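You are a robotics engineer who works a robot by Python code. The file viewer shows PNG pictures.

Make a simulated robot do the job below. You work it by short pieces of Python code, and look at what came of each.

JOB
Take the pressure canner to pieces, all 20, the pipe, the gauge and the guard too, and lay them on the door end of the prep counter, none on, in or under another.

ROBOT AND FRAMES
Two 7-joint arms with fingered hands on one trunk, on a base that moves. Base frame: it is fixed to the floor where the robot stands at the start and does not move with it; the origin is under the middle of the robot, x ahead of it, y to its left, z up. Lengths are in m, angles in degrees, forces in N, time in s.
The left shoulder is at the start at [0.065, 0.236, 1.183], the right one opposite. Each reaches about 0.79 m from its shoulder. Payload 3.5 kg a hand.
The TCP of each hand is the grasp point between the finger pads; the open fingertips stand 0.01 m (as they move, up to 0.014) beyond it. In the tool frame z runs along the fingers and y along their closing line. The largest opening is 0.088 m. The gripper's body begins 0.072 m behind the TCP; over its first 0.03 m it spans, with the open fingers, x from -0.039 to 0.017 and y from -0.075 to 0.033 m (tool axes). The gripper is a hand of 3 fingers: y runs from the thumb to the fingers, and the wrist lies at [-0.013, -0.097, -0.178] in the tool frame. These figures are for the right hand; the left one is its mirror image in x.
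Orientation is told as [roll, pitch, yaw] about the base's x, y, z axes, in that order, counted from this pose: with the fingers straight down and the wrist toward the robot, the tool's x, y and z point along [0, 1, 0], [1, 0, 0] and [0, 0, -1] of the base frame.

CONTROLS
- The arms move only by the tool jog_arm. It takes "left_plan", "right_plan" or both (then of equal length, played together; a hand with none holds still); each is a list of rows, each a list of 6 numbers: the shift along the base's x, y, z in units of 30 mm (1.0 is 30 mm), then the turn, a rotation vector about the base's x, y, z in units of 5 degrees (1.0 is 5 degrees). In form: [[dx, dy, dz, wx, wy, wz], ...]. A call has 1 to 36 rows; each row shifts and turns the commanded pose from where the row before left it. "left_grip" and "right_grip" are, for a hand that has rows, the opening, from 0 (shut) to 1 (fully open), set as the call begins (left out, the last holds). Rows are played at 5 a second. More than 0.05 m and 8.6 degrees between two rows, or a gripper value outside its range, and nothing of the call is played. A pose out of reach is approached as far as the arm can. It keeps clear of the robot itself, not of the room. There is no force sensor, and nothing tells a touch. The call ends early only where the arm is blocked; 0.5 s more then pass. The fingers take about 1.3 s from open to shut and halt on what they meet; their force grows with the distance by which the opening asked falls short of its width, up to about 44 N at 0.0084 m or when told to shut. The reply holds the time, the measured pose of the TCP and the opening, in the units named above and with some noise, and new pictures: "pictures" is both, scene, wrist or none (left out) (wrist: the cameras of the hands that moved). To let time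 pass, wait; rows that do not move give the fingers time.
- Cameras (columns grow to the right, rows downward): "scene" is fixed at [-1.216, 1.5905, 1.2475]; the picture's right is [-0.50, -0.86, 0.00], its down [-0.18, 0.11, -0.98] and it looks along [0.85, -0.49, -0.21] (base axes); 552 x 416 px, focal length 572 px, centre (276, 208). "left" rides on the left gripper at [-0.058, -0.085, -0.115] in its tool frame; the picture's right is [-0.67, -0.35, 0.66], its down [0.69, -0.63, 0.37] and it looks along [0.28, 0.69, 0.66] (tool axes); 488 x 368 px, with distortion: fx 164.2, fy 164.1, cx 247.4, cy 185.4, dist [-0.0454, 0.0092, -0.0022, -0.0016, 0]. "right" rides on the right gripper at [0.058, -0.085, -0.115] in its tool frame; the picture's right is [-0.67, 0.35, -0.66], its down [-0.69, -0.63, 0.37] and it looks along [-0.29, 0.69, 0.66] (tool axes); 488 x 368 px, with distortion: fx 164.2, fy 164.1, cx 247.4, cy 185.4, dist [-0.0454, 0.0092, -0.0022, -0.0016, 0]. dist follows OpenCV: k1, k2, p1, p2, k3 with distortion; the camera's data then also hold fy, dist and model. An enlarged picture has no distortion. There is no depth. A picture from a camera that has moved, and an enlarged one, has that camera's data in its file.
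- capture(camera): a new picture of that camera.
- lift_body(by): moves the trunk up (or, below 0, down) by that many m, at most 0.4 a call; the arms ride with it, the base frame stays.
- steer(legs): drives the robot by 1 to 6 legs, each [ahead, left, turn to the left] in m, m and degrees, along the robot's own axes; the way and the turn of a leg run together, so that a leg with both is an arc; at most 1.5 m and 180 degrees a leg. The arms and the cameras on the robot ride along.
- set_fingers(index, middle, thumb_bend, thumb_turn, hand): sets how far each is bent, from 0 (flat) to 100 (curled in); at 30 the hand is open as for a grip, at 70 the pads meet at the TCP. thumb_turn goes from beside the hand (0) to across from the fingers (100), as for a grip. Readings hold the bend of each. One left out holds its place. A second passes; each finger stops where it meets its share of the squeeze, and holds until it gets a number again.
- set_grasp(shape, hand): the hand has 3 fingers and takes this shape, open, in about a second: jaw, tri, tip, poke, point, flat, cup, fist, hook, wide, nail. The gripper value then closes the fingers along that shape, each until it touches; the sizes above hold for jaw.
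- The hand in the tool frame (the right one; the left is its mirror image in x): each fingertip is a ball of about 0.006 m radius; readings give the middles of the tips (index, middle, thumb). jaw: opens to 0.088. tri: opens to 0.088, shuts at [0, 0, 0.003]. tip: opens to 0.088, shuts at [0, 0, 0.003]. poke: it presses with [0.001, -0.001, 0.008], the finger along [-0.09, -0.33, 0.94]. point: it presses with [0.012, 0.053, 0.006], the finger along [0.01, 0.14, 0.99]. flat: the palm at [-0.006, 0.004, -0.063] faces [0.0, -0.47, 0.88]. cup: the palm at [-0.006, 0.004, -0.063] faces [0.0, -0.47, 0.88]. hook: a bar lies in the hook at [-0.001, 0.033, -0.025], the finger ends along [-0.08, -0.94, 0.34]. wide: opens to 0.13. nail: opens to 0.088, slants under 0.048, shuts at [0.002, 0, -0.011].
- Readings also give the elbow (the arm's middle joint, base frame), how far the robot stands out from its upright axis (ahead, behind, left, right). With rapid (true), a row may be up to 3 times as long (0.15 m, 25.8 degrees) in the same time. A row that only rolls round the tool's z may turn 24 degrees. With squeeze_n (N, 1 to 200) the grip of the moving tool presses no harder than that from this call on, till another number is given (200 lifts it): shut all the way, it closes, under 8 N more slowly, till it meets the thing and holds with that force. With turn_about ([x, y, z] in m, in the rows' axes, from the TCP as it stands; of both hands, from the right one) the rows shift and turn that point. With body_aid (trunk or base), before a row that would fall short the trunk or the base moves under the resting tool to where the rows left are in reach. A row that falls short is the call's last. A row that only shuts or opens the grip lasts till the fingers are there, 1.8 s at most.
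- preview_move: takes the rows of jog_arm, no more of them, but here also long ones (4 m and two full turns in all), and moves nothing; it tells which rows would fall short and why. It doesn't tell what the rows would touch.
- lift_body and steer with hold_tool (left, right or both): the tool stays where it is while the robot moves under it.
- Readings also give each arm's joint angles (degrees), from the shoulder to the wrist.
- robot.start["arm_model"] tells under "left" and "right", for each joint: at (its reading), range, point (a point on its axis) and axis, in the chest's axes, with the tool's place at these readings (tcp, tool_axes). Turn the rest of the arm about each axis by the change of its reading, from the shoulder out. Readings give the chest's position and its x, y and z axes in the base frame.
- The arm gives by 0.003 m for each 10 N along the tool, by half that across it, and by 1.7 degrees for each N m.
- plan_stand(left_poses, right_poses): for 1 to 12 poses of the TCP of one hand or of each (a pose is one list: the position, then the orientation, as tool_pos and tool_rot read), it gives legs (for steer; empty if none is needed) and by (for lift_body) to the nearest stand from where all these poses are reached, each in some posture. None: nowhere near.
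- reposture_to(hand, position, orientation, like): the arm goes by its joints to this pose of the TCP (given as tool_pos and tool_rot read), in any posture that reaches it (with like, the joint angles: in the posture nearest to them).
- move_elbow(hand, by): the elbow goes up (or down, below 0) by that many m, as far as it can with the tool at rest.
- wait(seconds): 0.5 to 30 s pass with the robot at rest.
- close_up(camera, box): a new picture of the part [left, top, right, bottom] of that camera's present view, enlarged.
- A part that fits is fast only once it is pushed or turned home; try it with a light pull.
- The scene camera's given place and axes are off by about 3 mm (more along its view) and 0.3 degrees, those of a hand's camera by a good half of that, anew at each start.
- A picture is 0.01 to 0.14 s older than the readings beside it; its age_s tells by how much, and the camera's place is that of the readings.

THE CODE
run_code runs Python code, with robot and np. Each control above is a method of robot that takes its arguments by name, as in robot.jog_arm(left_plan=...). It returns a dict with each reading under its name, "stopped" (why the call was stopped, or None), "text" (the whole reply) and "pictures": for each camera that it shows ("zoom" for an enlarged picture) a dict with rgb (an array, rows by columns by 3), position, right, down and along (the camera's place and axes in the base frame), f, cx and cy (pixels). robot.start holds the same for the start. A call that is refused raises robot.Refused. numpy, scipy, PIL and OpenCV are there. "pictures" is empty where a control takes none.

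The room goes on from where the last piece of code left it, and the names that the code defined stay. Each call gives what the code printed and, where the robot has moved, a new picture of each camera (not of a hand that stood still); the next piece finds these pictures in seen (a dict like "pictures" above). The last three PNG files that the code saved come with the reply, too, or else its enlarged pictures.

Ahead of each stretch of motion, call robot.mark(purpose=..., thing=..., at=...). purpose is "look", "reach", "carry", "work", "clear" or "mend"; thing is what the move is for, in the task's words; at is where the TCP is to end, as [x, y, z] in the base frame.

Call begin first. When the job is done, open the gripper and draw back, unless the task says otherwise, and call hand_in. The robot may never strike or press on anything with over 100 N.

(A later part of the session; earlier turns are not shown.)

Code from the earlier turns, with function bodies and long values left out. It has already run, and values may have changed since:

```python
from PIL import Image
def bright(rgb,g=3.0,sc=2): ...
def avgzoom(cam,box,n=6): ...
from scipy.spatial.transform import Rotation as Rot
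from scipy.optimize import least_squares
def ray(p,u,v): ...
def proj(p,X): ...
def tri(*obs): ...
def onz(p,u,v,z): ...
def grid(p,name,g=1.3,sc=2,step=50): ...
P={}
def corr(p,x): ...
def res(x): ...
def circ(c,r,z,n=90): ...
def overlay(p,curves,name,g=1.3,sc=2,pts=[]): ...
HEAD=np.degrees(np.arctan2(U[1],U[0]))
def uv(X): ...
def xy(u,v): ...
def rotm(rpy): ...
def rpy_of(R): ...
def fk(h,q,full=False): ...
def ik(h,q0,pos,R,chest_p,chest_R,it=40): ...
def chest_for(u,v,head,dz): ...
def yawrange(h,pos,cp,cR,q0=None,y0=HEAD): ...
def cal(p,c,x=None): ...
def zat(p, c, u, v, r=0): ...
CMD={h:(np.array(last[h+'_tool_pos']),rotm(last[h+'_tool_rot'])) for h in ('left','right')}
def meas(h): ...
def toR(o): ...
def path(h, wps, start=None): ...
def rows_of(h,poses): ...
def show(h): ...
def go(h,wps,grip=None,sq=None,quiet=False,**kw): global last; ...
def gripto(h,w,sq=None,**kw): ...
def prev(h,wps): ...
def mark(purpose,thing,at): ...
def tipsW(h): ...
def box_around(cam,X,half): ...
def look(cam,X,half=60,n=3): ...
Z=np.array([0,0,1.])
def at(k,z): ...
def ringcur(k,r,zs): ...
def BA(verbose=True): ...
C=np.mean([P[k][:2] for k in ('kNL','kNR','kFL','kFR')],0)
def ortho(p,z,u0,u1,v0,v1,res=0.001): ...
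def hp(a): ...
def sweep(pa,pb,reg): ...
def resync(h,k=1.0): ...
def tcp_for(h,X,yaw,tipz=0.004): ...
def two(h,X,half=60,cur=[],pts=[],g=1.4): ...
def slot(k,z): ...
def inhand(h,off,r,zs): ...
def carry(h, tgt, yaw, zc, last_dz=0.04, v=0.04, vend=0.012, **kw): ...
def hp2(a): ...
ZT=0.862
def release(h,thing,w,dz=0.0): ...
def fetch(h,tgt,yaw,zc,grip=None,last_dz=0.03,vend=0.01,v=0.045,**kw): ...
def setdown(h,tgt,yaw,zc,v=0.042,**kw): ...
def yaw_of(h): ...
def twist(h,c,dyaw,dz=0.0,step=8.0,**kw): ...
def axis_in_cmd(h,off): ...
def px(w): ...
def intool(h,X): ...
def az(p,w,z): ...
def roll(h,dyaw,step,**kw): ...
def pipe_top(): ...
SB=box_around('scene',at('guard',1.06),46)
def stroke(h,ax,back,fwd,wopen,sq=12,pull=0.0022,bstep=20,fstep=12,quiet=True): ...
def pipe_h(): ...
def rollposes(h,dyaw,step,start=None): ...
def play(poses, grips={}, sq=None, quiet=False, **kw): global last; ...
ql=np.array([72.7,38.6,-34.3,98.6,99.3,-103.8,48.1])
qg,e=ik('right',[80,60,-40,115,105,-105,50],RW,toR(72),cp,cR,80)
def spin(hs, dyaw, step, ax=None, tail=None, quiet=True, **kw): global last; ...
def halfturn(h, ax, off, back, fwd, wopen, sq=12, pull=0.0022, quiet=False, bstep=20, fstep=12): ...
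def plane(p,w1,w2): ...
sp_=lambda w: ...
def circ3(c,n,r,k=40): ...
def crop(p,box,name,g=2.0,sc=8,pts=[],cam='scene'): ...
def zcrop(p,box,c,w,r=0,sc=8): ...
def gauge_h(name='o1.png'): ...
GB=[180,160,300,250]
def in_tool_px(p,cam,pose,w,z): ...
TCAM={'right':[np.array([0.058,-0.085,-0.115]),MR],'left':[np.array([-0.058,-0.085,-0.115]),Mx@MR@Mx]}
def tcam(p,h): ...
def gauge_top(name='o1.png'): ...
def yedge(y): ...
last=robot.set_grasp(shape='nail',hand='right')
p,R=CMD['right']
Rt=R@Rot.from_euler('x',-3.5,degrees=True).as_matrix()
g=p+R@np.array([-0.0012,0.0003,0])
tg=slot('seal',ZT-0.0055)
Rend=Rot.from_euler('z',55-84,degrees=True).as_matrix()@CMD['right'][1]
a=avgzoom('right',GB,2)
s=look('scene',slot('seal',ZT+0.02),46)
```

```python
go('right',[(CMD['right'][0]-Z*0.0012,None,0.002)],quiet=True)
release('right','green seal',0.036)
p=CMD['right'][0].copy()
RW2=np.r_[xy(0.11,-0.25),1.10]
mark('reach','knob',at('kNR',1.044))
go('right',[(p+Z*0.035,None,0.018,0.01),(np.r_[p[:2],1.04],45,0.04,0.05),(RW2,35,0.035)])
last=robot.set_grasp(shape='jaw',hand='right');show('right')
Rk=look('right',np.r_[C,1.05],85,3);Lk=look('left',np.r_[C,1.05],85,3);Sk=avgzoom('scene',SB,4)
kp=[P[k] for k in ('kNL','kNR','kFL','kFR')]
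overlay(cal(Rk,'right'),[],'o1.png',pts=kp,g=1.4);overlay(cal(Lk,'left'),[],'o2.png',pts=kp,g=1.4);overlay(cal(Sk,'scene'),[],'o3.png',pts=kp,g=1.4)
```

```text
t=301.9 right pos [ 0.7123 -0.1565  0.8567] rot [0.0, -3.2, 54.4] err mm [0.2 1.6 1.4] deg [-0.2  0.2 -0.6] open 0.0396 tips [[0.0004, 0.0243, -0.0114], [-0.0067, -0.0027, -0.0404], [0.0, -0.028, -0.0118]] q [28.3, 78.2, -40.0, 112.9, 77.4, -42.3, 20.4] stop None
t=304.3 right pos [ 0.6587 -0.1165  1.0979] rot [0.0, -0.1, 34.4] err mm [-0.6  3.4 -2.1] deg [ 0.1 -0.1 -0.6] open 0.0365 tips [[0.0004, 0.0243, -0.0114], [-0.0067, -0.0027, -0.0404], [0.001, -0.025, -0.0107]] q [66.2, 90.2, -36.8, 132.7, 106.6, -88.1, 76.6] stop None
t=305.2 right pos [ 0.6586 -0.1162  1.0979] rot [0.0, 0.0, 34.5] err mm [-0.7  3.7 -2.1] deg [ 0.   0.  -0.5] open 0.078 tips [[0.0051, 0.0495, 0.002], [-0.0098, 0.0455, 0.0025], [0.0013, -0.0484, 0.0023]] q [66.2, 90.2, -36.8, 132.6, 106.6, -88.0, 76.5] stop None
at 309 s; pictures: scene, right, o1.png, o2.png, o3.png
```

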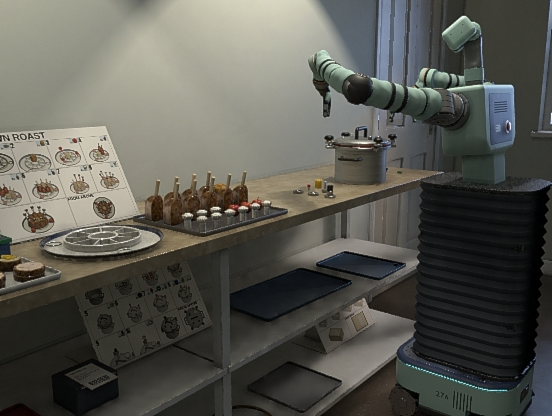

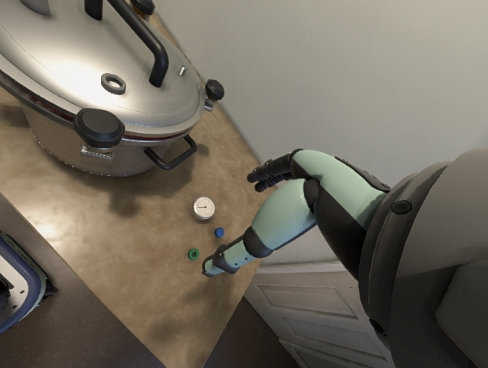

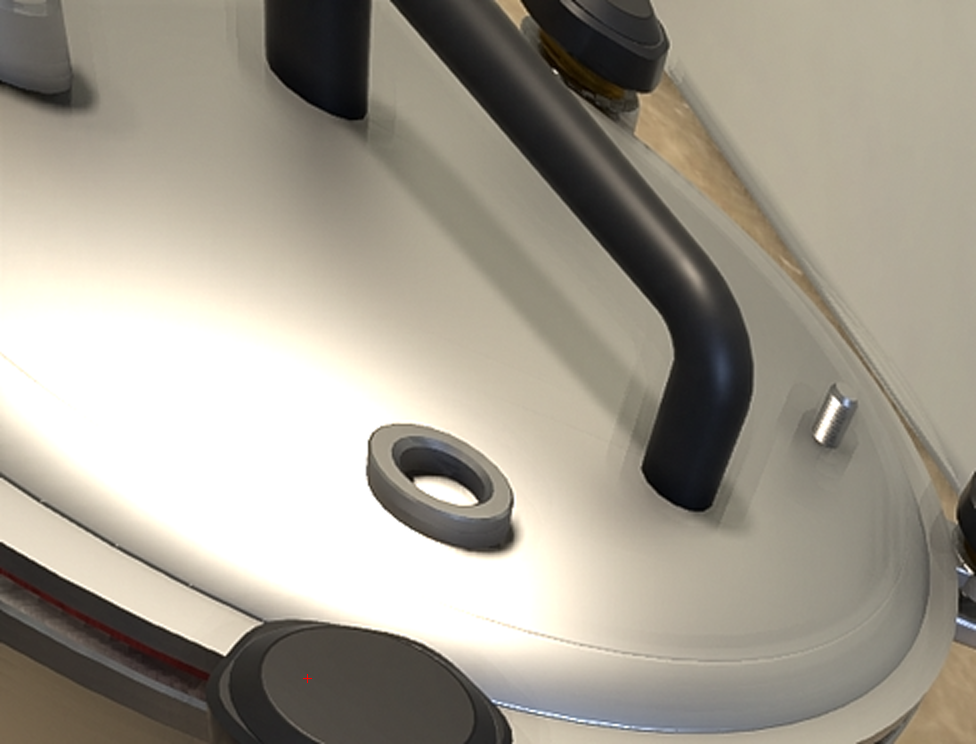

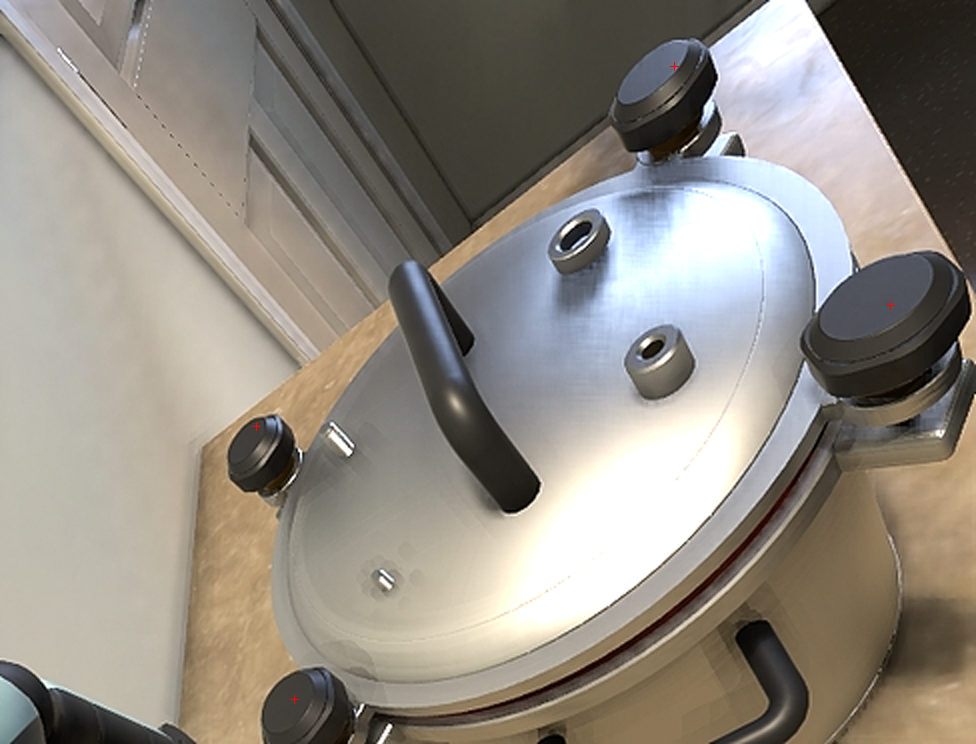

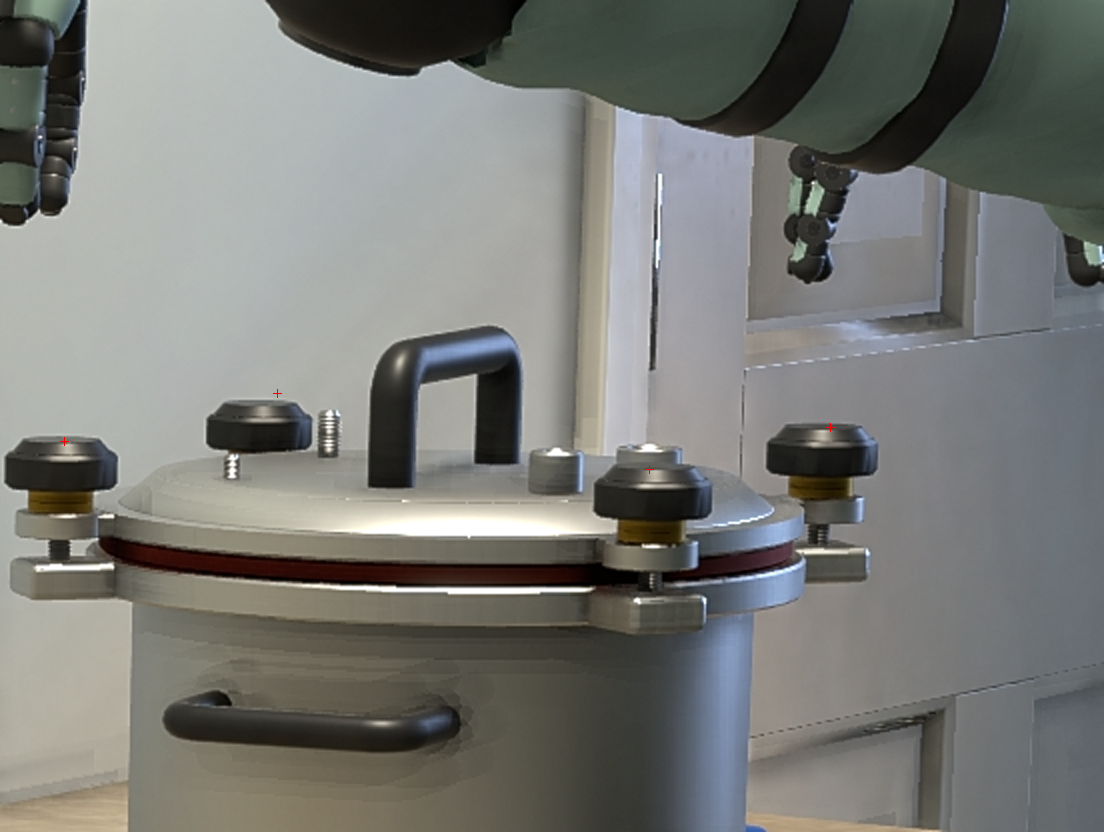

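```python
CMD['right']=(CMD['right'][0]+[-0.0006,0.0018,-0.0007],Rot.from_euler('z',-0.5,degrees=True).as_matrix()@CMD['right'][1])
ANG={'kNL':140,'kNR':-140,'kFL':40,'kFR':-40}
def knobs(x): return {k:np.r_[x[:2]+x[3]*np.array([np.cos(np.radians(x[2]+t)),np.sin(np.radians(x[2]+t))]),1.051] for k,t in ANG.items()}
ob=[('kNR','left',Lk,(660,72)),('kNL','left',Lk,(875,300)),('kFR','left',Lk,(253,440)),('kFL','left',Lk,(291,700)),('kFL','scene',Sk,(61,439)),('kNL','scene',Sk,(653,467)),('kNR','scene',Sk,(822,427)),('kFR','scene',Sk,(259,403)),('kNR','right',Rk,(366,688))]
def res(x):
    K=knobs(x);r=[]
    for k,c,p,w in ob:
        o,d=ray(cal(p,c),*px(w));v=K[k]-o;r+=list((v-d*(v@d))*1000)
    return np.array(r)
sol=least_squares(res,[C[0],C[1],30,0.134]);print(sol.x,np.round(sol.fun.reshape(-1,3),1))
C=sol.x[:2];CA=sol.x[2];P.update(knobs(sol.x))
for k in ANG: print(k,P[k],uv(P[k]))
cp=np.array(last['chest position']);cR=np.array(last['chest axes']).T
for k in ('kNR','kFR'): print(k,yawrange('right',at(k,1.044),cp,cR,qg,HEAD+45))
for k in ('kNL','kFL'): print(k,yawrange('left',at(k,1.044),cp,cR,ql,HEAD-45))
```

```text
[ 0.6257  0.1322 30.7319  0.134 ] [[ 0.8  0.4 -0.2]
 [-0.8 -0.2 -0. ]
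 [ 0.1  0.   0.1]
 [-0.3  0.  -0.4]
 [ 0.   0.   0. ]
 [ 0.6  0.7  0.1]
 [ 0.3  0.3 -0.1]
 [-0.3 -0.4  0. ]
 [-0.5 -0.9 -0.8]]
kNL [0.4934 0.1538 1.051 ] [0.0567 0.0655]
kNR [0.5815 0.0057 1.051 ] [ 0.084  -0.1046]
kFL [0.6699 0.2587 1.051 ] [0.2594 0.098 ]
kFR [0.758  0.1107 1.051 ] [ 0.2867 -0.0721]
kNR ([-85, 145], array([ 71.,  65., -48., 134.,  97., -85.,  64.]))
kFR ([-85, 105], array([ 78.,  39., -46.,  80.,  97., -85.,  30.]))
kNL ([-145, 75], array([  67.,   54.,  -41.,  138.,   99., -103.,   78.]))
kFL ([-135, 85], array([ 69.,  42., -34.,  91.,  96., -95.,  35.]))
at 309 s; pictures: none, as the robot has not moved
```

```python
OFF={'left':np.array([0.002,-0.0005]),'right':np.array([-0.002,-0.0005])}
ZK=1.0438
def kpose(h,ax,yaw): R=toR(yaw);return np.array(ax)-R@np.r_[OFF[h],0]
AX={'left':at('kFL',ZK),'right':at('kNR',ZK)};Y0={'left':-95,'right':-15}
ps={}
for h in ('left','right'):
    g=kpose(h,AX[h],Y0[h]);ps[h]=path(h,[(np.r_[g[:2],1.10],Y0[h],0.03,0.025),(g+Z*0.024,Y0[h],0.012)])
n=max(len(v) for v in ps.values());print({h:len(v) for h,v in ps.items()})
pv={h+'_plan':rows_of(h,v+[v[-1]]*(n-len(v)))+[[0,0,-0.8,0,0,0]]+[[0,0,0,0,0,3.4]]*10 for h,v in ps.items()}
print(robot.preview_move(**pv)['text'])
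```

```text
{'left': 10, 'right': 9}
every row is in reach
left fingertips at the last pose, as now bent (base frame): [[0.681, 0.284, 1.04], [0.667, 0.287, 1.04], [0.661, 0.23, 1.041]]
right fingertips at the last pose, as now bent (base frame): [[0.536, 0.024, 1.042], [0.542, 0.037, 1.041], [0.628, -0.014, 1.043]]
at 312 s; pictures: scene
```

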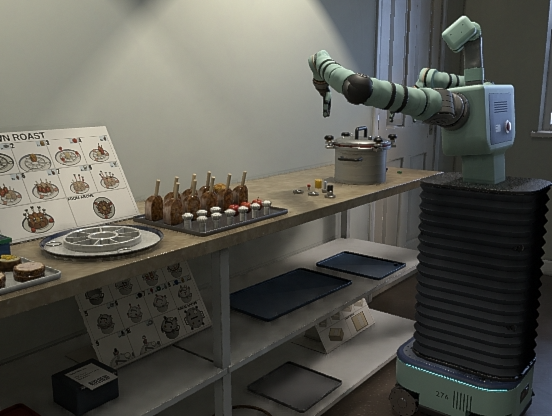

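```python
mark('reach','knobs',AX['left'])
play(ps,grips={'left':0.050,'right':0.050})
GBs={'right':[180,160,300,250],'left':[188,160,308,250]}
def knobview(h,name,ztop=1.051):
    a=avgzoom(h,GBs[h],2);dz=CMD[h][0][2]-ztop
    overlay(tcam(a,h),[circ(OFF[h],0.0125,dz),circ(OFF[h],0.019,dz+0.0148)],name,g=2.0,pts=list(np.array(last[h+'_fingertips'])));return a
kv={'left':knobview('left','o1.png'),'right':knobview('right','o2.png')}
```

```text
t=314.6 left pos [0.6703 0.2592 1.0693] rot [-0.2, 0.0, -94.8] err mm [2.4 0.8 1.5] deg [0.  0.2 0.2] open 0.0488 tips [[-0.0048, 0.0301, 0.0029], [0.0091, 0.0305, 0.0034], [-0.0007, -0.0323, 0.0014]] q [89.0, 33.2, -46.1, 47.0, 153.3, -127.2, -33.3] stop None
t=314.6 right pos [0.583  0.0068 1.0686] rot [0.1, 0.0, -15.0] err mm [ 0.5 -0.7  0.8] deg [ 0.1 -0.   0. ] open 0.0495 tips [[0.0044, 0.0308, 0.003], [-0.0084, 0.031, 0.0026], [-0.0004, -0.0306, 0.0015]] q [124.6, 50.7, -95.3, 128.5, 123.6, -113.6, 173.6] stop None
at 315 s; pictures: scene, right, left, o1.png, o2.png
```

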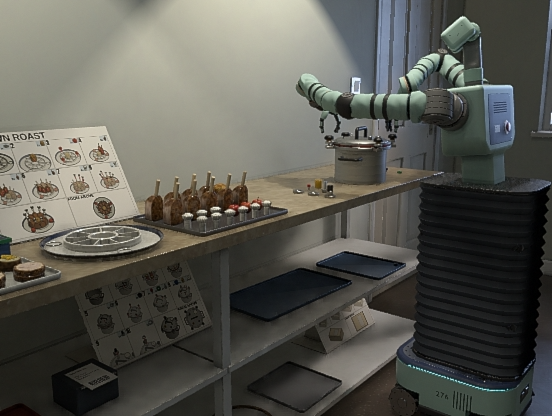

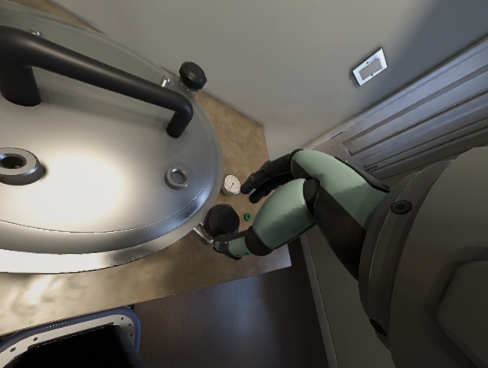

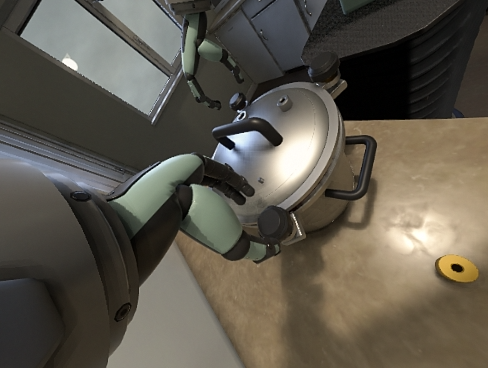

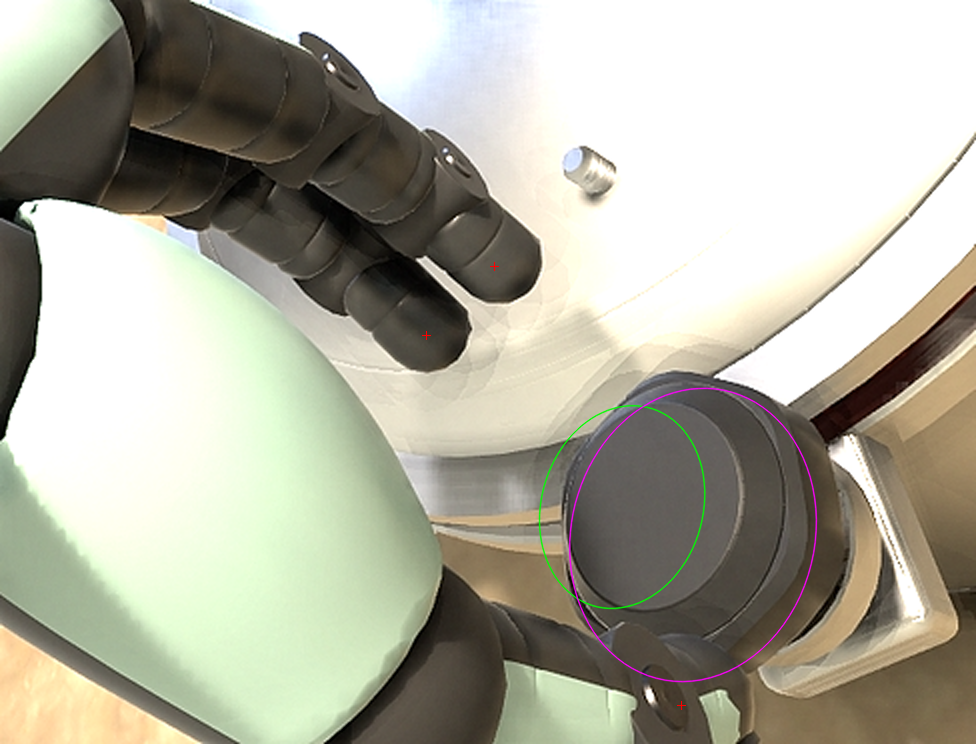

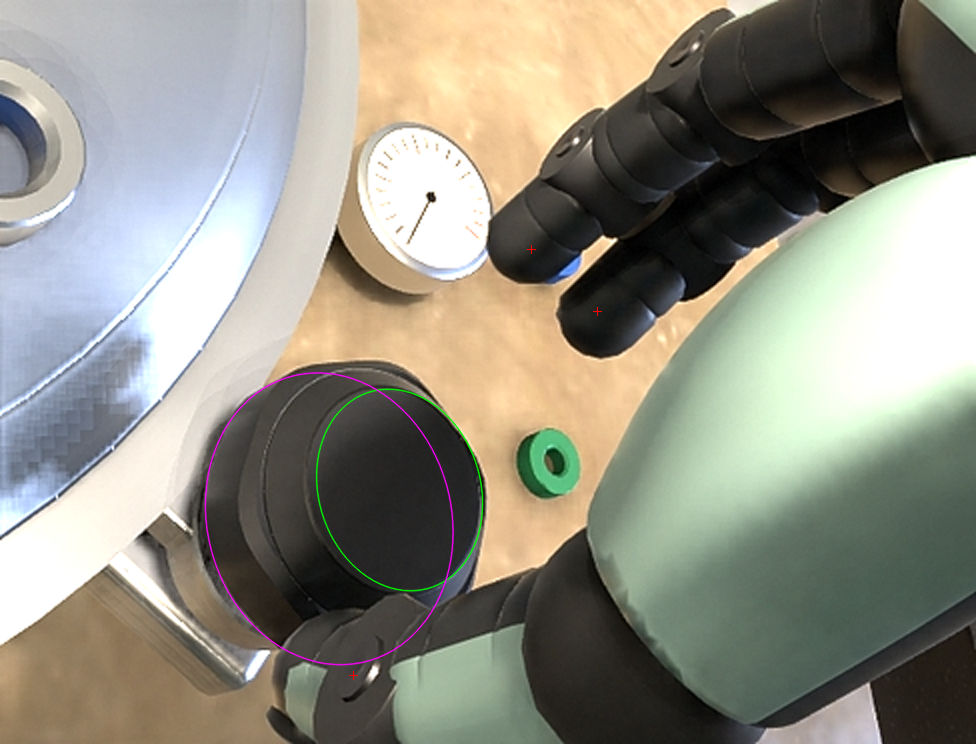

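```python
TCAM['left'][0]=np.array([-0.058,-0.085,-0.115])+[0.0005,-0.0003,0]
def axis_from(h,p,w,ztop):
    t=onz(tcam(p,h),*px(w),CMD[h][0][2]-ztop);X=CMD[h][0]+CMD[h][1]@t;print(h,'in tool',t,'axis',X);return X
for h,w_,zt in (('left',(655,505),1.050),('right',(396,490),1.051)):
    X=axis_from(h,kv[h],w_,zt);AX[h][:2]=0.8*X[:2]+0.2*AX[h][:2]
ps={h:path(h,[(kpose(h,AX[h],Y0[h])+Z*0.012,None,0.008,0.002),(kpose(h,AX[h],Y0[h]),None,0.006)]) for h in AX}
play(ps)
kv={'left':knobview('left','o1.png'),'right':knobview('right','o2.png')}
s=avgzoom('scene',SB,4);overlay(cal(s,'scene'),[],'o3.png',g=1.8)
```

```text
left in tool [-0.0013 -0.0038  0.0178] axis [0.6669 0.2623 1.05  ]
right in tool [-0.0014 -0.0015  0.0168] axis [0.5806 0.0066 1.051 ]
t=316.0 left pos [0.6677 0.2614 1.0434] rot [-0.1, 0.0, -94.8] err mm [ 2.3  0.1 -0.4] deg [0.  0.1 0.2] open 0.0488 tips [[-0.0048, 0.0301, 0.0029], [0.0091, 0.0305, 0.0034], [-0.0007, -0.0323, 0.0014]] q [85.6, 33.7, -45.4, 50.0, 150.4, -124.6, -35.1] stop None
t=316.0 right pos [0.5834 0.0089 1.0437] rot [0.1, 0.0, -15.0] err mm [ 1.6  0.7 -0.1] deg [ 0.1 -0.  -0. ] open 0.0495 tips [[0.0044, 0.0308, 0.003], [-0.0084, 0.031, 0.0026], [-0.0004, -0.0306, 0.0015]] q [127.0, 47.9, -101.9, 129.1, 118.3, -106.0, 173.2] stop None
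at 316 s; pictures: scene, right, left, o1.png, o2.png, o3.png
```

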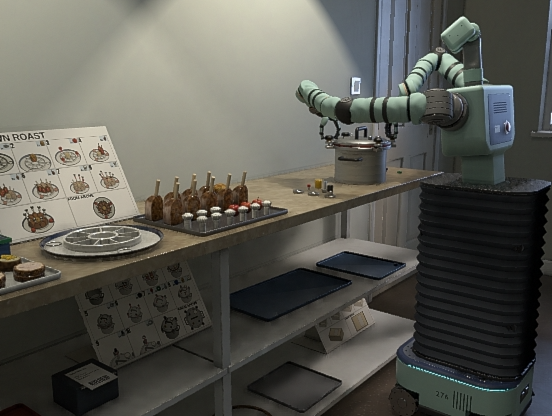

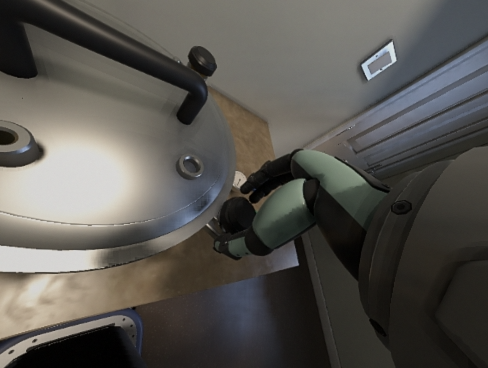

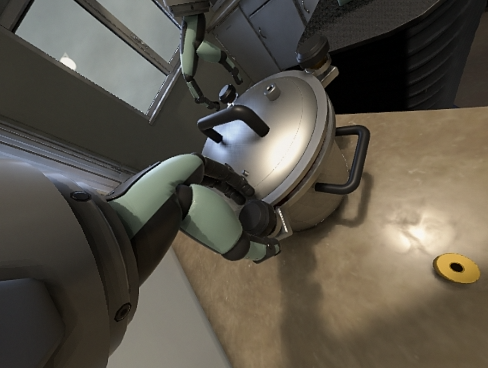

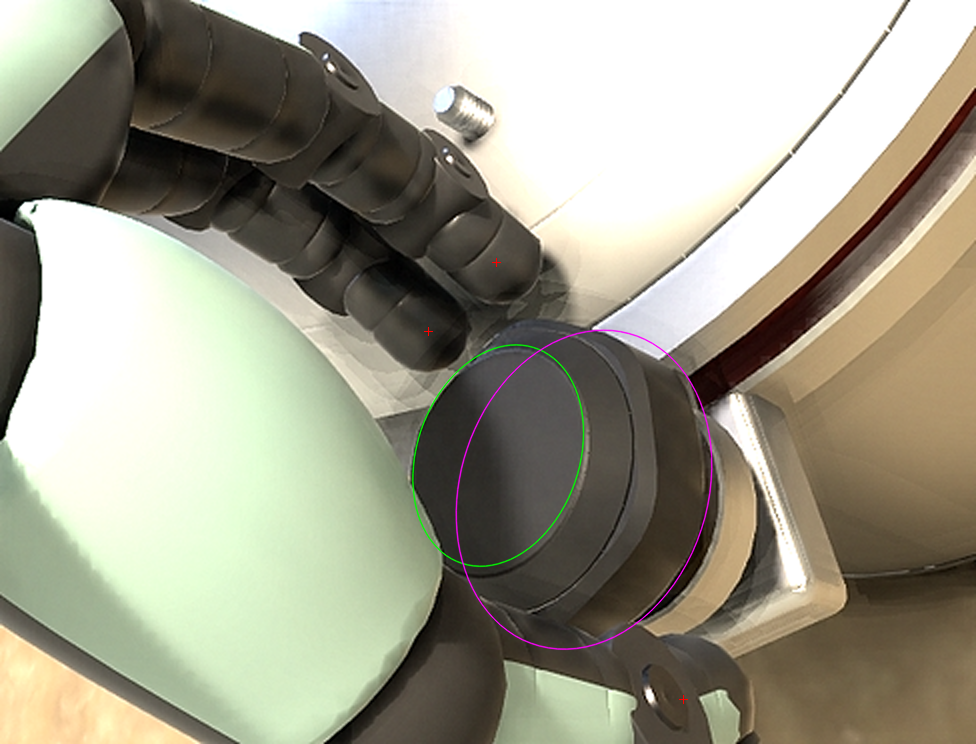

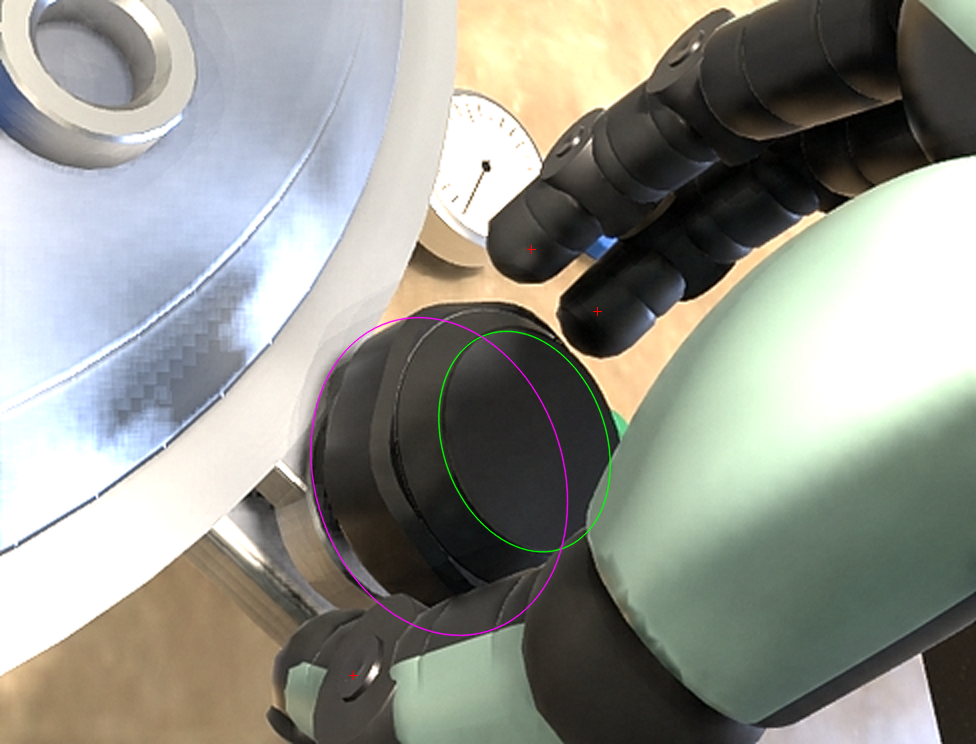

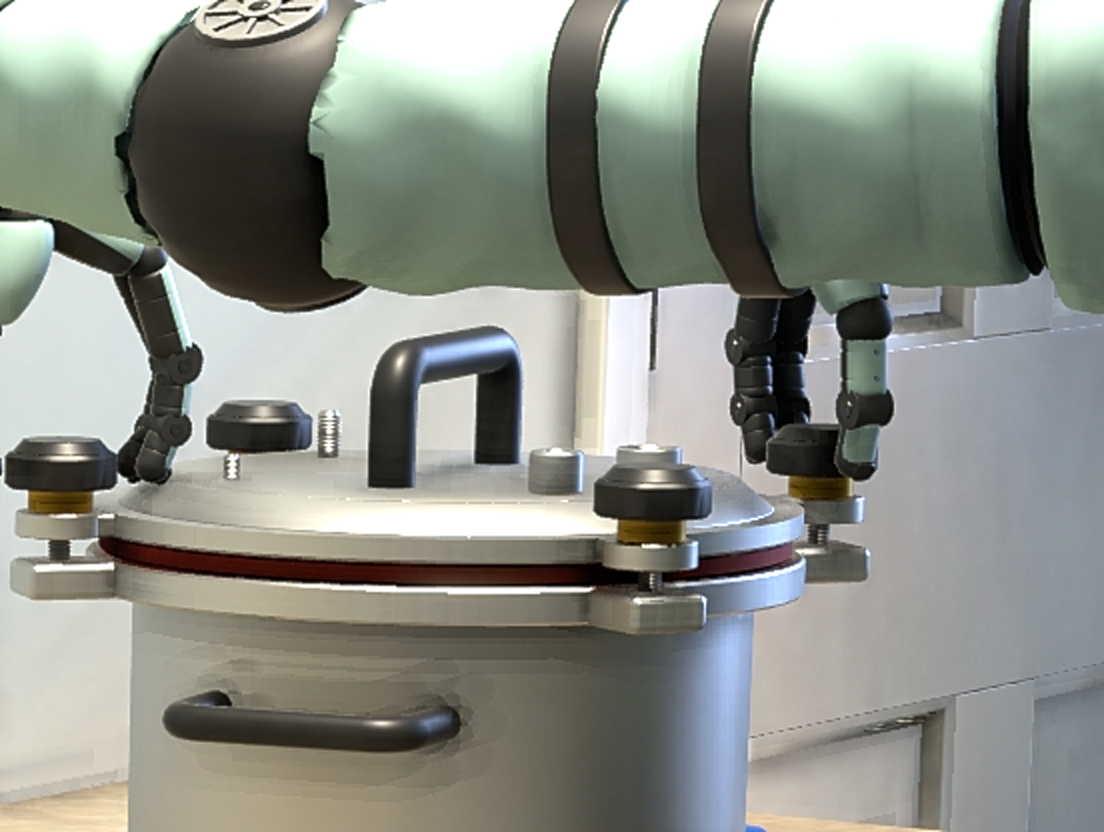

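```python
def arc(h,dyaw,step):
    y0=yaw_of(h);n=int(np.ceil(abs(dyaw)/step-1e-9));z0=CMD[h][0][2]
    out=[]
    for i in range(1,n+1):
        y=y0+dyaw*i/n;ax=AX[h].copy();ax[2]=z0+(AX[h][2]-z0)*i/n;out.append((kpose(h,ax,y),toR(y)))
    return out
def hold(hs,w,sq=None,quiet=True): play({h:[CMD[h]] for h in hs},grips={h:w for h in hs},sq=sq,quiet=quiet)
HS=['left','right']
for h in HS: AX[h][2]=1.0430
play({h:[(kpose(h,AX[h],Y0[h]),toR(Y0[h]))] for h in HS},quiet=True)
Sk0=Sk
mark('work','knobs',AX['left'])
hold(HS,0.0,sq=14,quiet=False)
for h in HS: AX[h][2]+=0.0006
try:
    play({h:arc(h,170,12) for h in HS});FAST=True
except robot.Refused as e:
    print('refused',e);FAST=False
    play({h:arc(h,170,8.5) for h in HS})
def knob_pic(name='o3.png'):
    s=avgzoom('scene',SB,3);Image.fromarray(np.vstack([bright(Sk0['rgb'][180:310],1.8,2),bright(s['rgb'][180:310],1.8,2)])).save(name);return s
s=knob_pic()
kv={'left':knobview('left','o1.png'),'right':knobview('right','o2.png')}
```

```text
t=318.4 left pos [0.6674 0.2597 1.0435] rot [-0.2, 0.0, -94.8] err mm [ 2.  -1.6  0.5] deg [0.  0.2 0.2] open 0.032 tips [[-0.0051, 0.0205, 0.0036], [0.0108, 0.0217, 0.0031], [-0.0011, -0.0231, 0.0013]] q [85.5, 33.8, -45.4, 50.3, 150.3, -124.4, -35.0] stop None
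t=318.4 right pos [0.5822 0.009  1.0425] rot [0.1, 0.0, -14.9] err mm [ 0.4  0.8 -0.5] deg [ 0.1 -0.   0.1] open 0.0302 tips [[0.0061, 0.0212, 0.0034], [-0.0104, 0.0224, 0.0023], [0.0, -0.0224, 0.0025]] q [126.9, 47.9, -102.0, 129.2, 118.0, -105.9, 173.3] stop None
t=322.7 left pos [0.673  0.2612 1.0432] rot [-0.4, 0.0, 75.1] err mm [ 3.5 -0.4 -0.4] deg [-0.1 -0.4  0.1] open 0.03 tips [[-0.0047, 0.0206, 0.0023], [0.0094, 0.0213, 0.0028], [-0.0019, -0.0212, 0.0017]] q [106.0, 37.5, -86.1, 83.1, 116.6, -125.3, 163.0] stop None
t=322.7 right pos [0.5806 0.0043 1.0433] rot [-0.1, -0.2, 154.8] err mm [ 1.1 -0.5 -0.3] deg [ 0.2  0.1 -0.2] open 0.0299 tips [[0.0053, 0.0194, 0.0023], [-0.0089, 0.0215, 0.0042], [0.0002, -0.0228, 0.0026]] q [87.7, 58.7, -66.6, 103.7, 159.5, -96.6, -42.5] stop None
at 323 s; pictures: scene, right, left, o3.png, o1.png, o2.png
```

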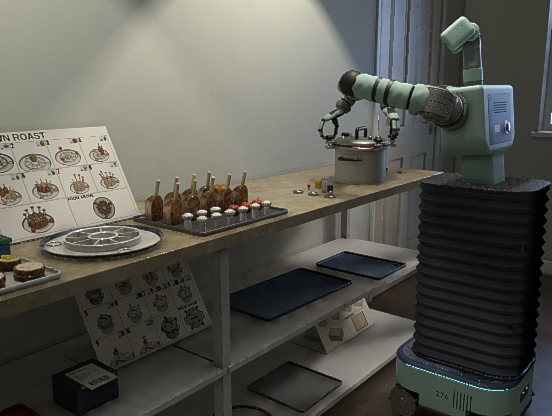

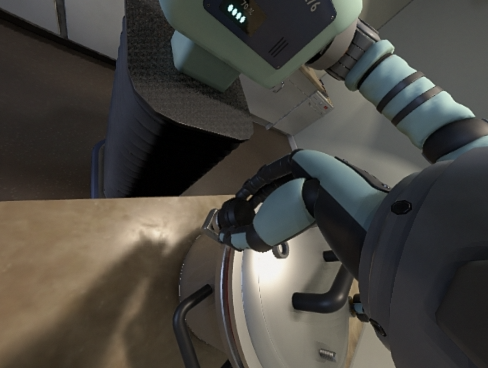

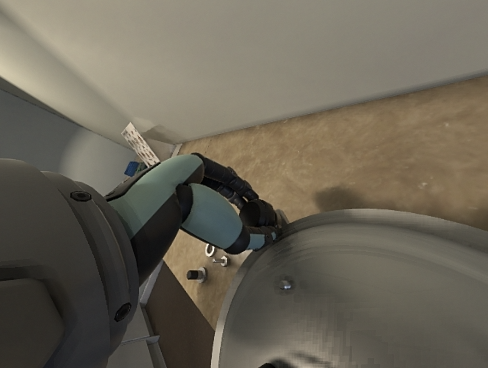

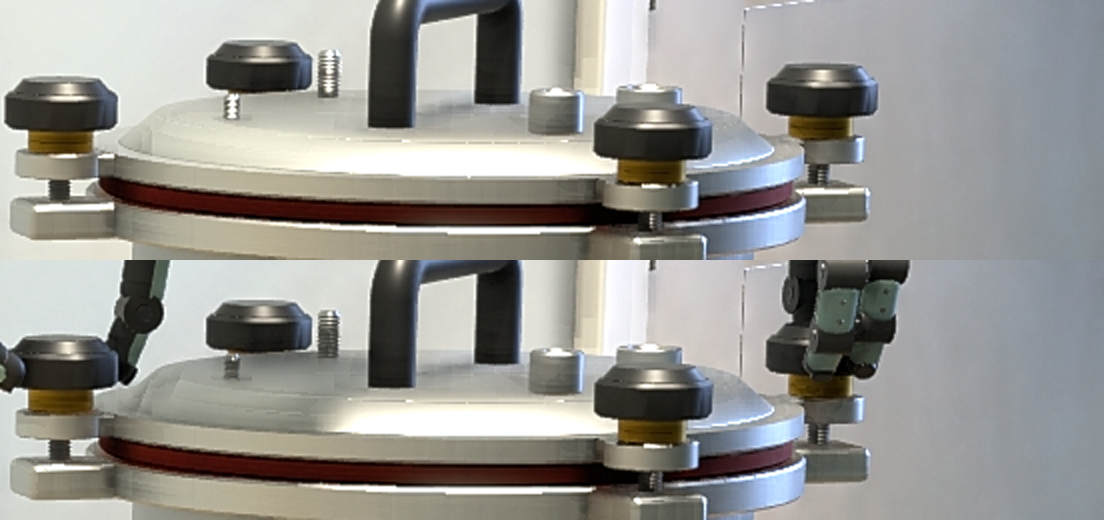

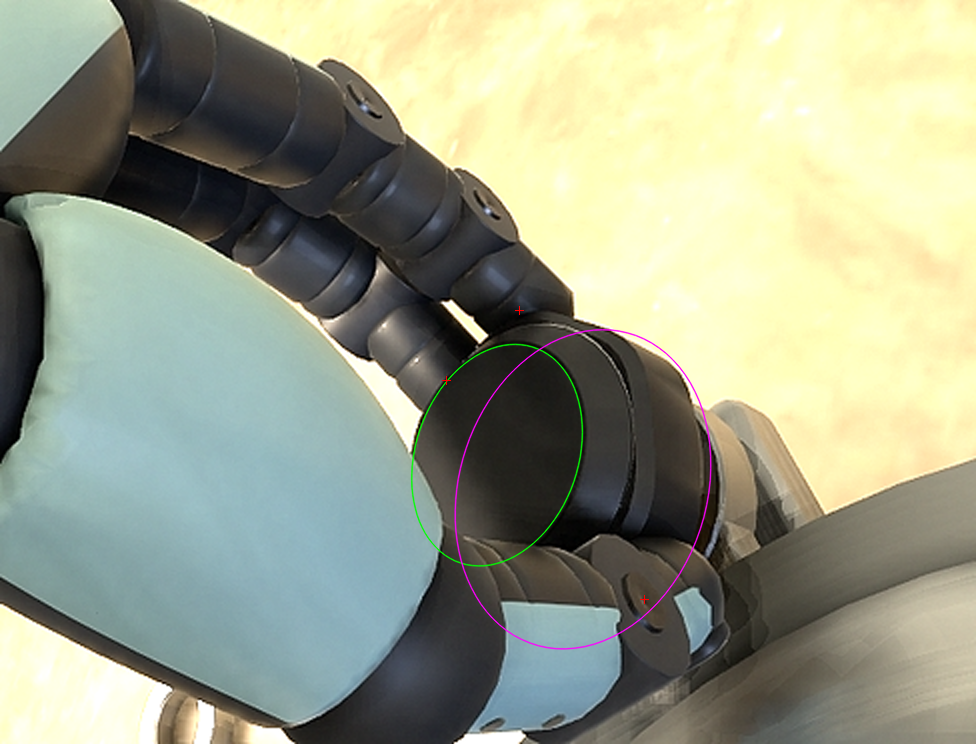

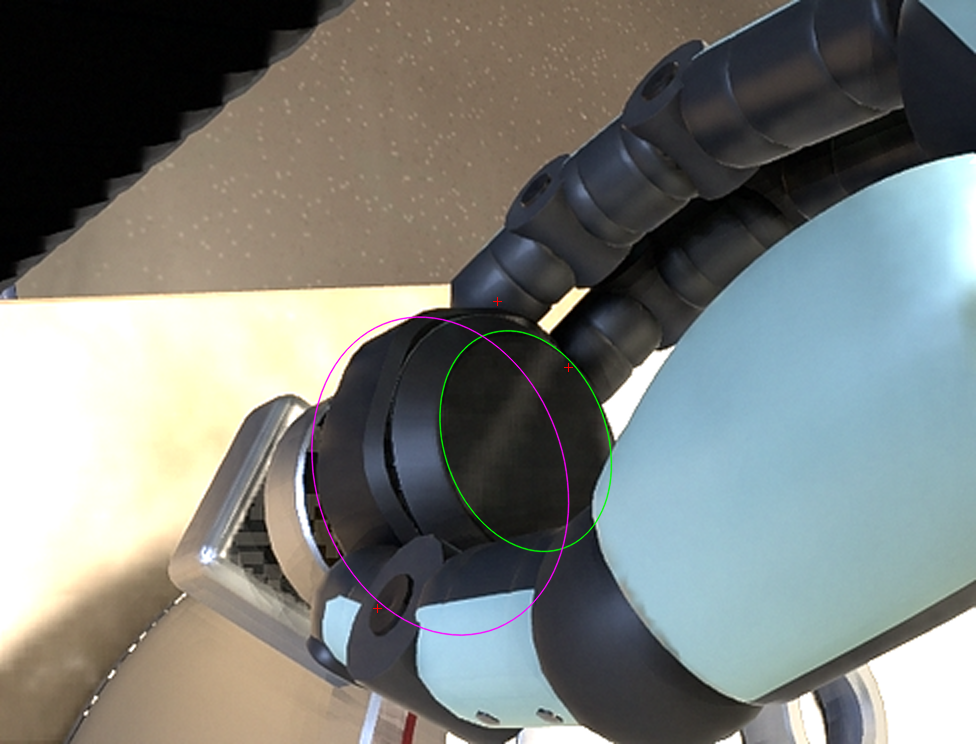

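```python
def brass(s,cols,rows):
    im=s['rgb'][rows[0]:rows[1],cols[0]:cols[1]];y=(im[...,0]-im[...,2]).mean(1);t=y.max();i=int(np.argmax(y))
    j=i
    while j<len(y)-1 and y[j+1]>0.5*t: j+=1
    return rows[0]+j+((y[j]-0.5*t)/(y[j]-y[j+1]) if j<len(y)-1 else 0)
KB={'kFL':((22,40),(225,262)),'kNR':((402,420),(220,256)),'kNL':((316,334),(240,278))}
B0={k:brass(Sk0,*v) for k,v in KB.items()}
def rise(s,k): return round((B0[k]-brass(s,*KB[k]))*0.66,2)
print(B0,rise(s,'kFL'),rise(s,'kNR'))
SW={'left':170,'right':170}
def pair_stroke(hs,pull=0.0,sq=12,dz=0.00058):
    hold(hs,0.048)
    play({h:arc(h,-SW[h],20) for h in hs},quiet=True)
    hold(hs,0.0,sq=sq)
    for h in hs: AX[h][2]+=dz
    ps={h:arc(h,SW[h],12) for h in hs}
    if pull:
        for h in hs: ps[h].append((ps[h][-1][0]+Z*pull,ps[h][-1][1]))
    play(ps,quiet=True)
    print('t',last['time_s'],{h:(last[h+'_opening'],np.round((meas(h)[0]-CMD[h][0])*1000,1).tolist(),last[h+'_joint angles'][4]) for h in hs})
for i in range(3):
    pair_stroke(HS);s=knob_pic();print('rise',rise(s,'kFL'),rise(s,'kNR'))
```

```text
{'kFL': np.float64(257.27443609022555), 'kNR': np.float64(249.60236220472441), 'kNL': np.float64(271.7179836512262)} 0.05 -0.1
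t 333.7 {'left': (0.0296, [2.9, -0.3, -1.8], 116.5), 'right': (0.0289, [1.5, -2.1, -1.1], 159.5)}
rise 0.66 0.02
t 342.5 {'left': (0.0296, [3.2, -0.1, -2.1], 116.4), 'right': (0.0287, [2.1, -0.3, -1.8], 159.7)}
rise 1.58 2.1
t 351.4 {'left': (0.0293, [2.2, -0.3, -1.9], 116.6), 'right': (0.0293, [1.0, -0.6, -2.2], 160.2)}
rise 2.46 2.91
at 351 s; pictures: scene, o3.png
```

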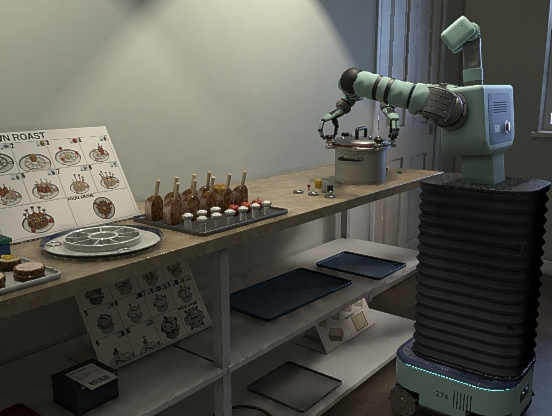

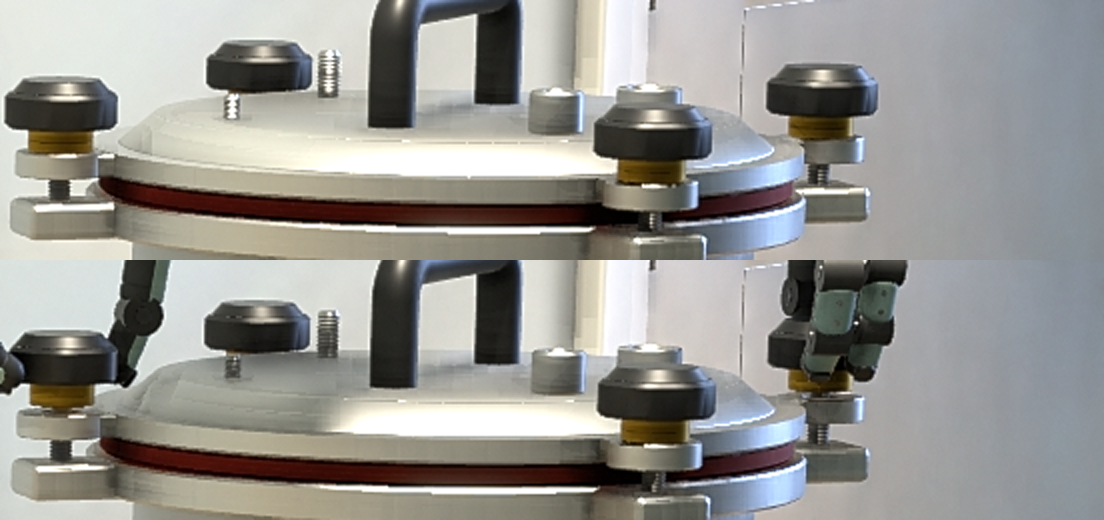

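```python
def topedge(s,cols,rows):
    pr=s['rgb'][rows[0]:rows[1],cols[0]:cols[1]].mean((1,2));bg=pr[:3].mean();fg=np.min(pr);t=bg-0.35*(bg-fg)
    j=int(np.argmax(pr<t));return rows[0]+j-1+(pr[j-1]-t)/(pr[j-1]-pr[j])
KT={'kFL':((24,38),(195,230)),'kNR':((384,387),(205,232)),'kFR':((124,136),(178,212)),'kNL':((299,303),(225,250))}
T0={k:topedge(Sk0,*v) for k,v in KT.items()}
def rise2(s,k): return round((T0[k]-topedge(s,*KT[k]))*0.67,2)
print(T0,rise2(s,'kFL'),rise2(s,'kNR'))
KN={'left':'kFL','right':'kNR'}
prevr={h:(rise(s,KN[h]),rise2(s,KN[h])) for h in HS}
for h in HS: AX[h][2]+=0.0003
for i in range(3):
    pair_stroke(HS,pull=0.0025,dz=0.0005);s=knob_pic()
    now={h:(rise(s,KN[h]),rise2(s,KN[h])) for h in HS};print(now)
    stop=any(now[h][0]-prevr[h][0]>1.2 for h in HS) or any(last[h+'_opening']<0.026 for h in HS);prevr=now
    if stop: break
```

```text
{'kFL': np.float64(217.637153065929), 'kNR': np.float64(218.99549132947976), 'kFR': np.float64(199.63226910159528), 'kNL': np.float64(236.91071428571428)} 1.91 1.92
t 361.2 {'left': (0.0285, [1.1, 0.1, -4.8], 117.4), 'right': (0.0299, [1.0, -0.9, -5.2], 160.8)}
{'left': (np.float64(3.27), np.float64(2.56)), 'right': (np.float64(3.42), np.float64(2.98))}
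time_s: 368.1
left_tool_pos: [0.6674, 0.2602, 1.0384]
left_tool_rot: [0.0, -0.2, -95.2]
left_opening: 0.0295
left_shape: jaw
left_bend: [58.0, 58.0, 55.0, 100.0]
left_fingertips: [[-0.0053, 0.0197, 0.0035], [0.0092, 0.0205, 0.0027], [-0.0009, -0.0242, 0.0032]]
left_joint angles: [86.3, 35.1, -49.8, 51.1, 152.0, -121.1, -37.9]
left_elbow: [0.4036, 0.3704, 1.1649]
right_tool_pos: [0.5831, 0.0088, 1.0422]
right_tool_rot: [0.0, 0.0, -15.3]
right_opening: 0.0297
right_shape: jaw
right_bend: [57.0, 55.0, 56.0, 100.0]
right_fingertips: [[0.0058, 0.0198, 0.004], [-0.01, 0.0219, 0.003], [0.0, -0.0212, 0.0018]]
right_joint angles: [131.1, 46.7, -106.6, 129.1, 116.8, -100.2, 171.5]
right_elbow: [0.5606, -0.215, 1.3722]
left joints allow a turn about the tool's z of: [20.0, -210.0]
right joints allow a turn about the tool's z of: [50.0, -180.0]
trunk travel left (down, up): [-0.245, 0.21]
robot x, y, heading: [0.1763, -0.0457, 21.3]
stands out: [0.68, 0.246, 0.379, 0.369]
chest position: [0.1847, -0.0396, 1.1671]
chest axes: [[0.9257, 0.3578, -0.1227], [-0.3606, 0.9327, -0.0003], [0.1143, 0.0445, 0.9924]]
Traceback (most recent call last):
  File "code94", line 13, in <module>
    pair_stroke(HS,pull=0.0025,dz=0.0005);s=knob_pic()
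    ~~~~~~~~~~~^^^^^^^^^^^^^^^^^^^^^^^^^^
  File "code93", line 15, in pair_stroke
    hold(hs,0.0,sq=sq)
    ~~~~^^^^^^^^^^^^^^
  File "code92", line 8, in hold
    def hold(hs,w,sq=None,quiet=True): play({h:[CMD[h]] for h in hs},grips={h:w for h in hs},sq=sq,quiet=quiet)
                                       ~~~~^^^^^^^^^^^^^^^^^^^^^^^^^^^^^^^^^^^^^^^^^^^^^^^^^^^^^^^^^^^^^^^^^^^^
  File "code52", line 16, in play
    print(last['text']);raise RuntimeError('move fell short')
                        ^^^^^^^^^^^^^^^^^^^^^^^^^^^^^^^^^^^^^
RuntimeError: move fell short
at 368 s; pictures: scene, right, left, o3.png
```

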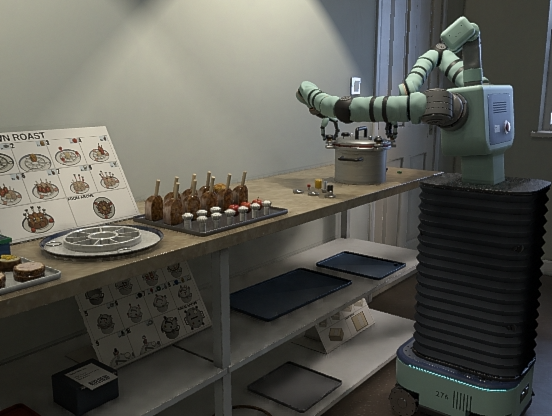

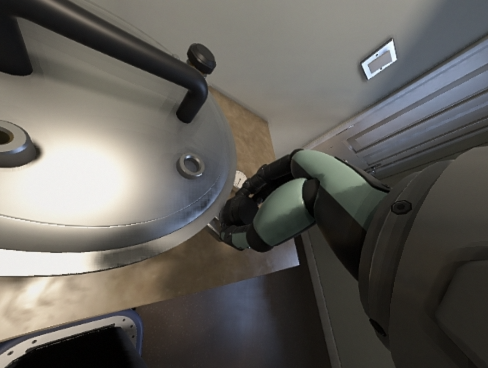

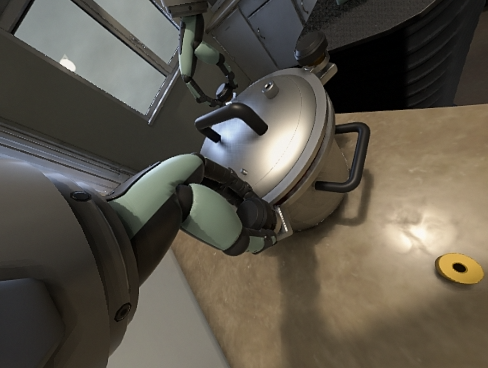

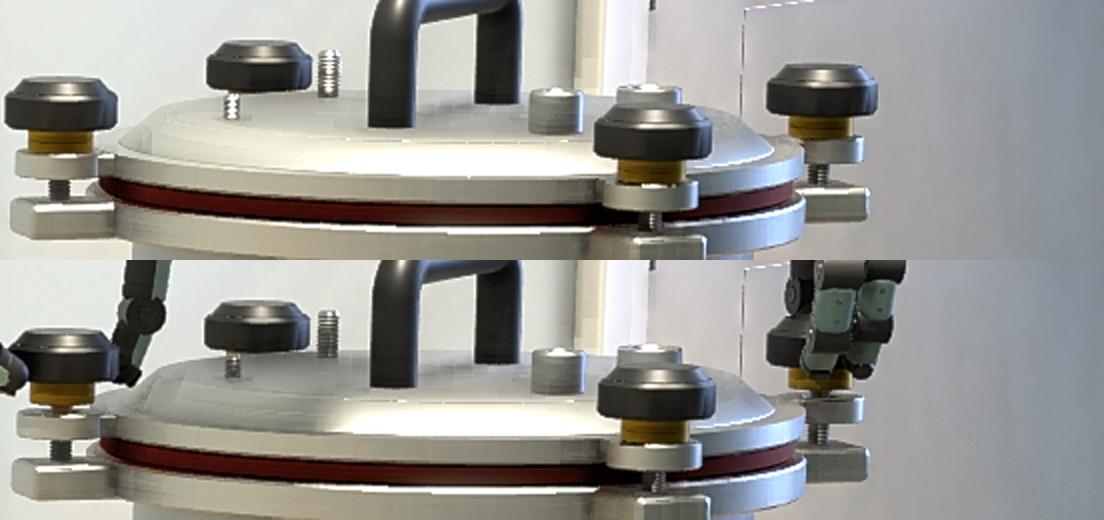

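```python
print({h:(CMD[h][0],meas(h)[0]) for h in HS})
s=knob_pic()
def knobview2(h,name,ztop):
    a=avgzoom(h,GBs[h],2);dz=meas(h)[0][2]-ztop
    overlay(tcam(a,h),[circ(OFF[h],0.0125,dz),circ(OFF[h],0.019,dz+0.0148)],name,g=2.0,pts=list(np.array(last[h+'_fingertips'])));return a
kv={'left':knobview2('left','o1.png',1.0535),'right':knobview2('right','o2.png',1.0538)}
```

```text
{'left': (array([0.6654, 0.2613, 1.0461]), array([0.6674, 0.2602, 1.0384])), 'right': (array([0.5818, 0.0082, 1.0461]), array([0.5831, 0.0088, 1.0422]))}
at 368 s; pictures: o3.png, o1.png, o2.png
```

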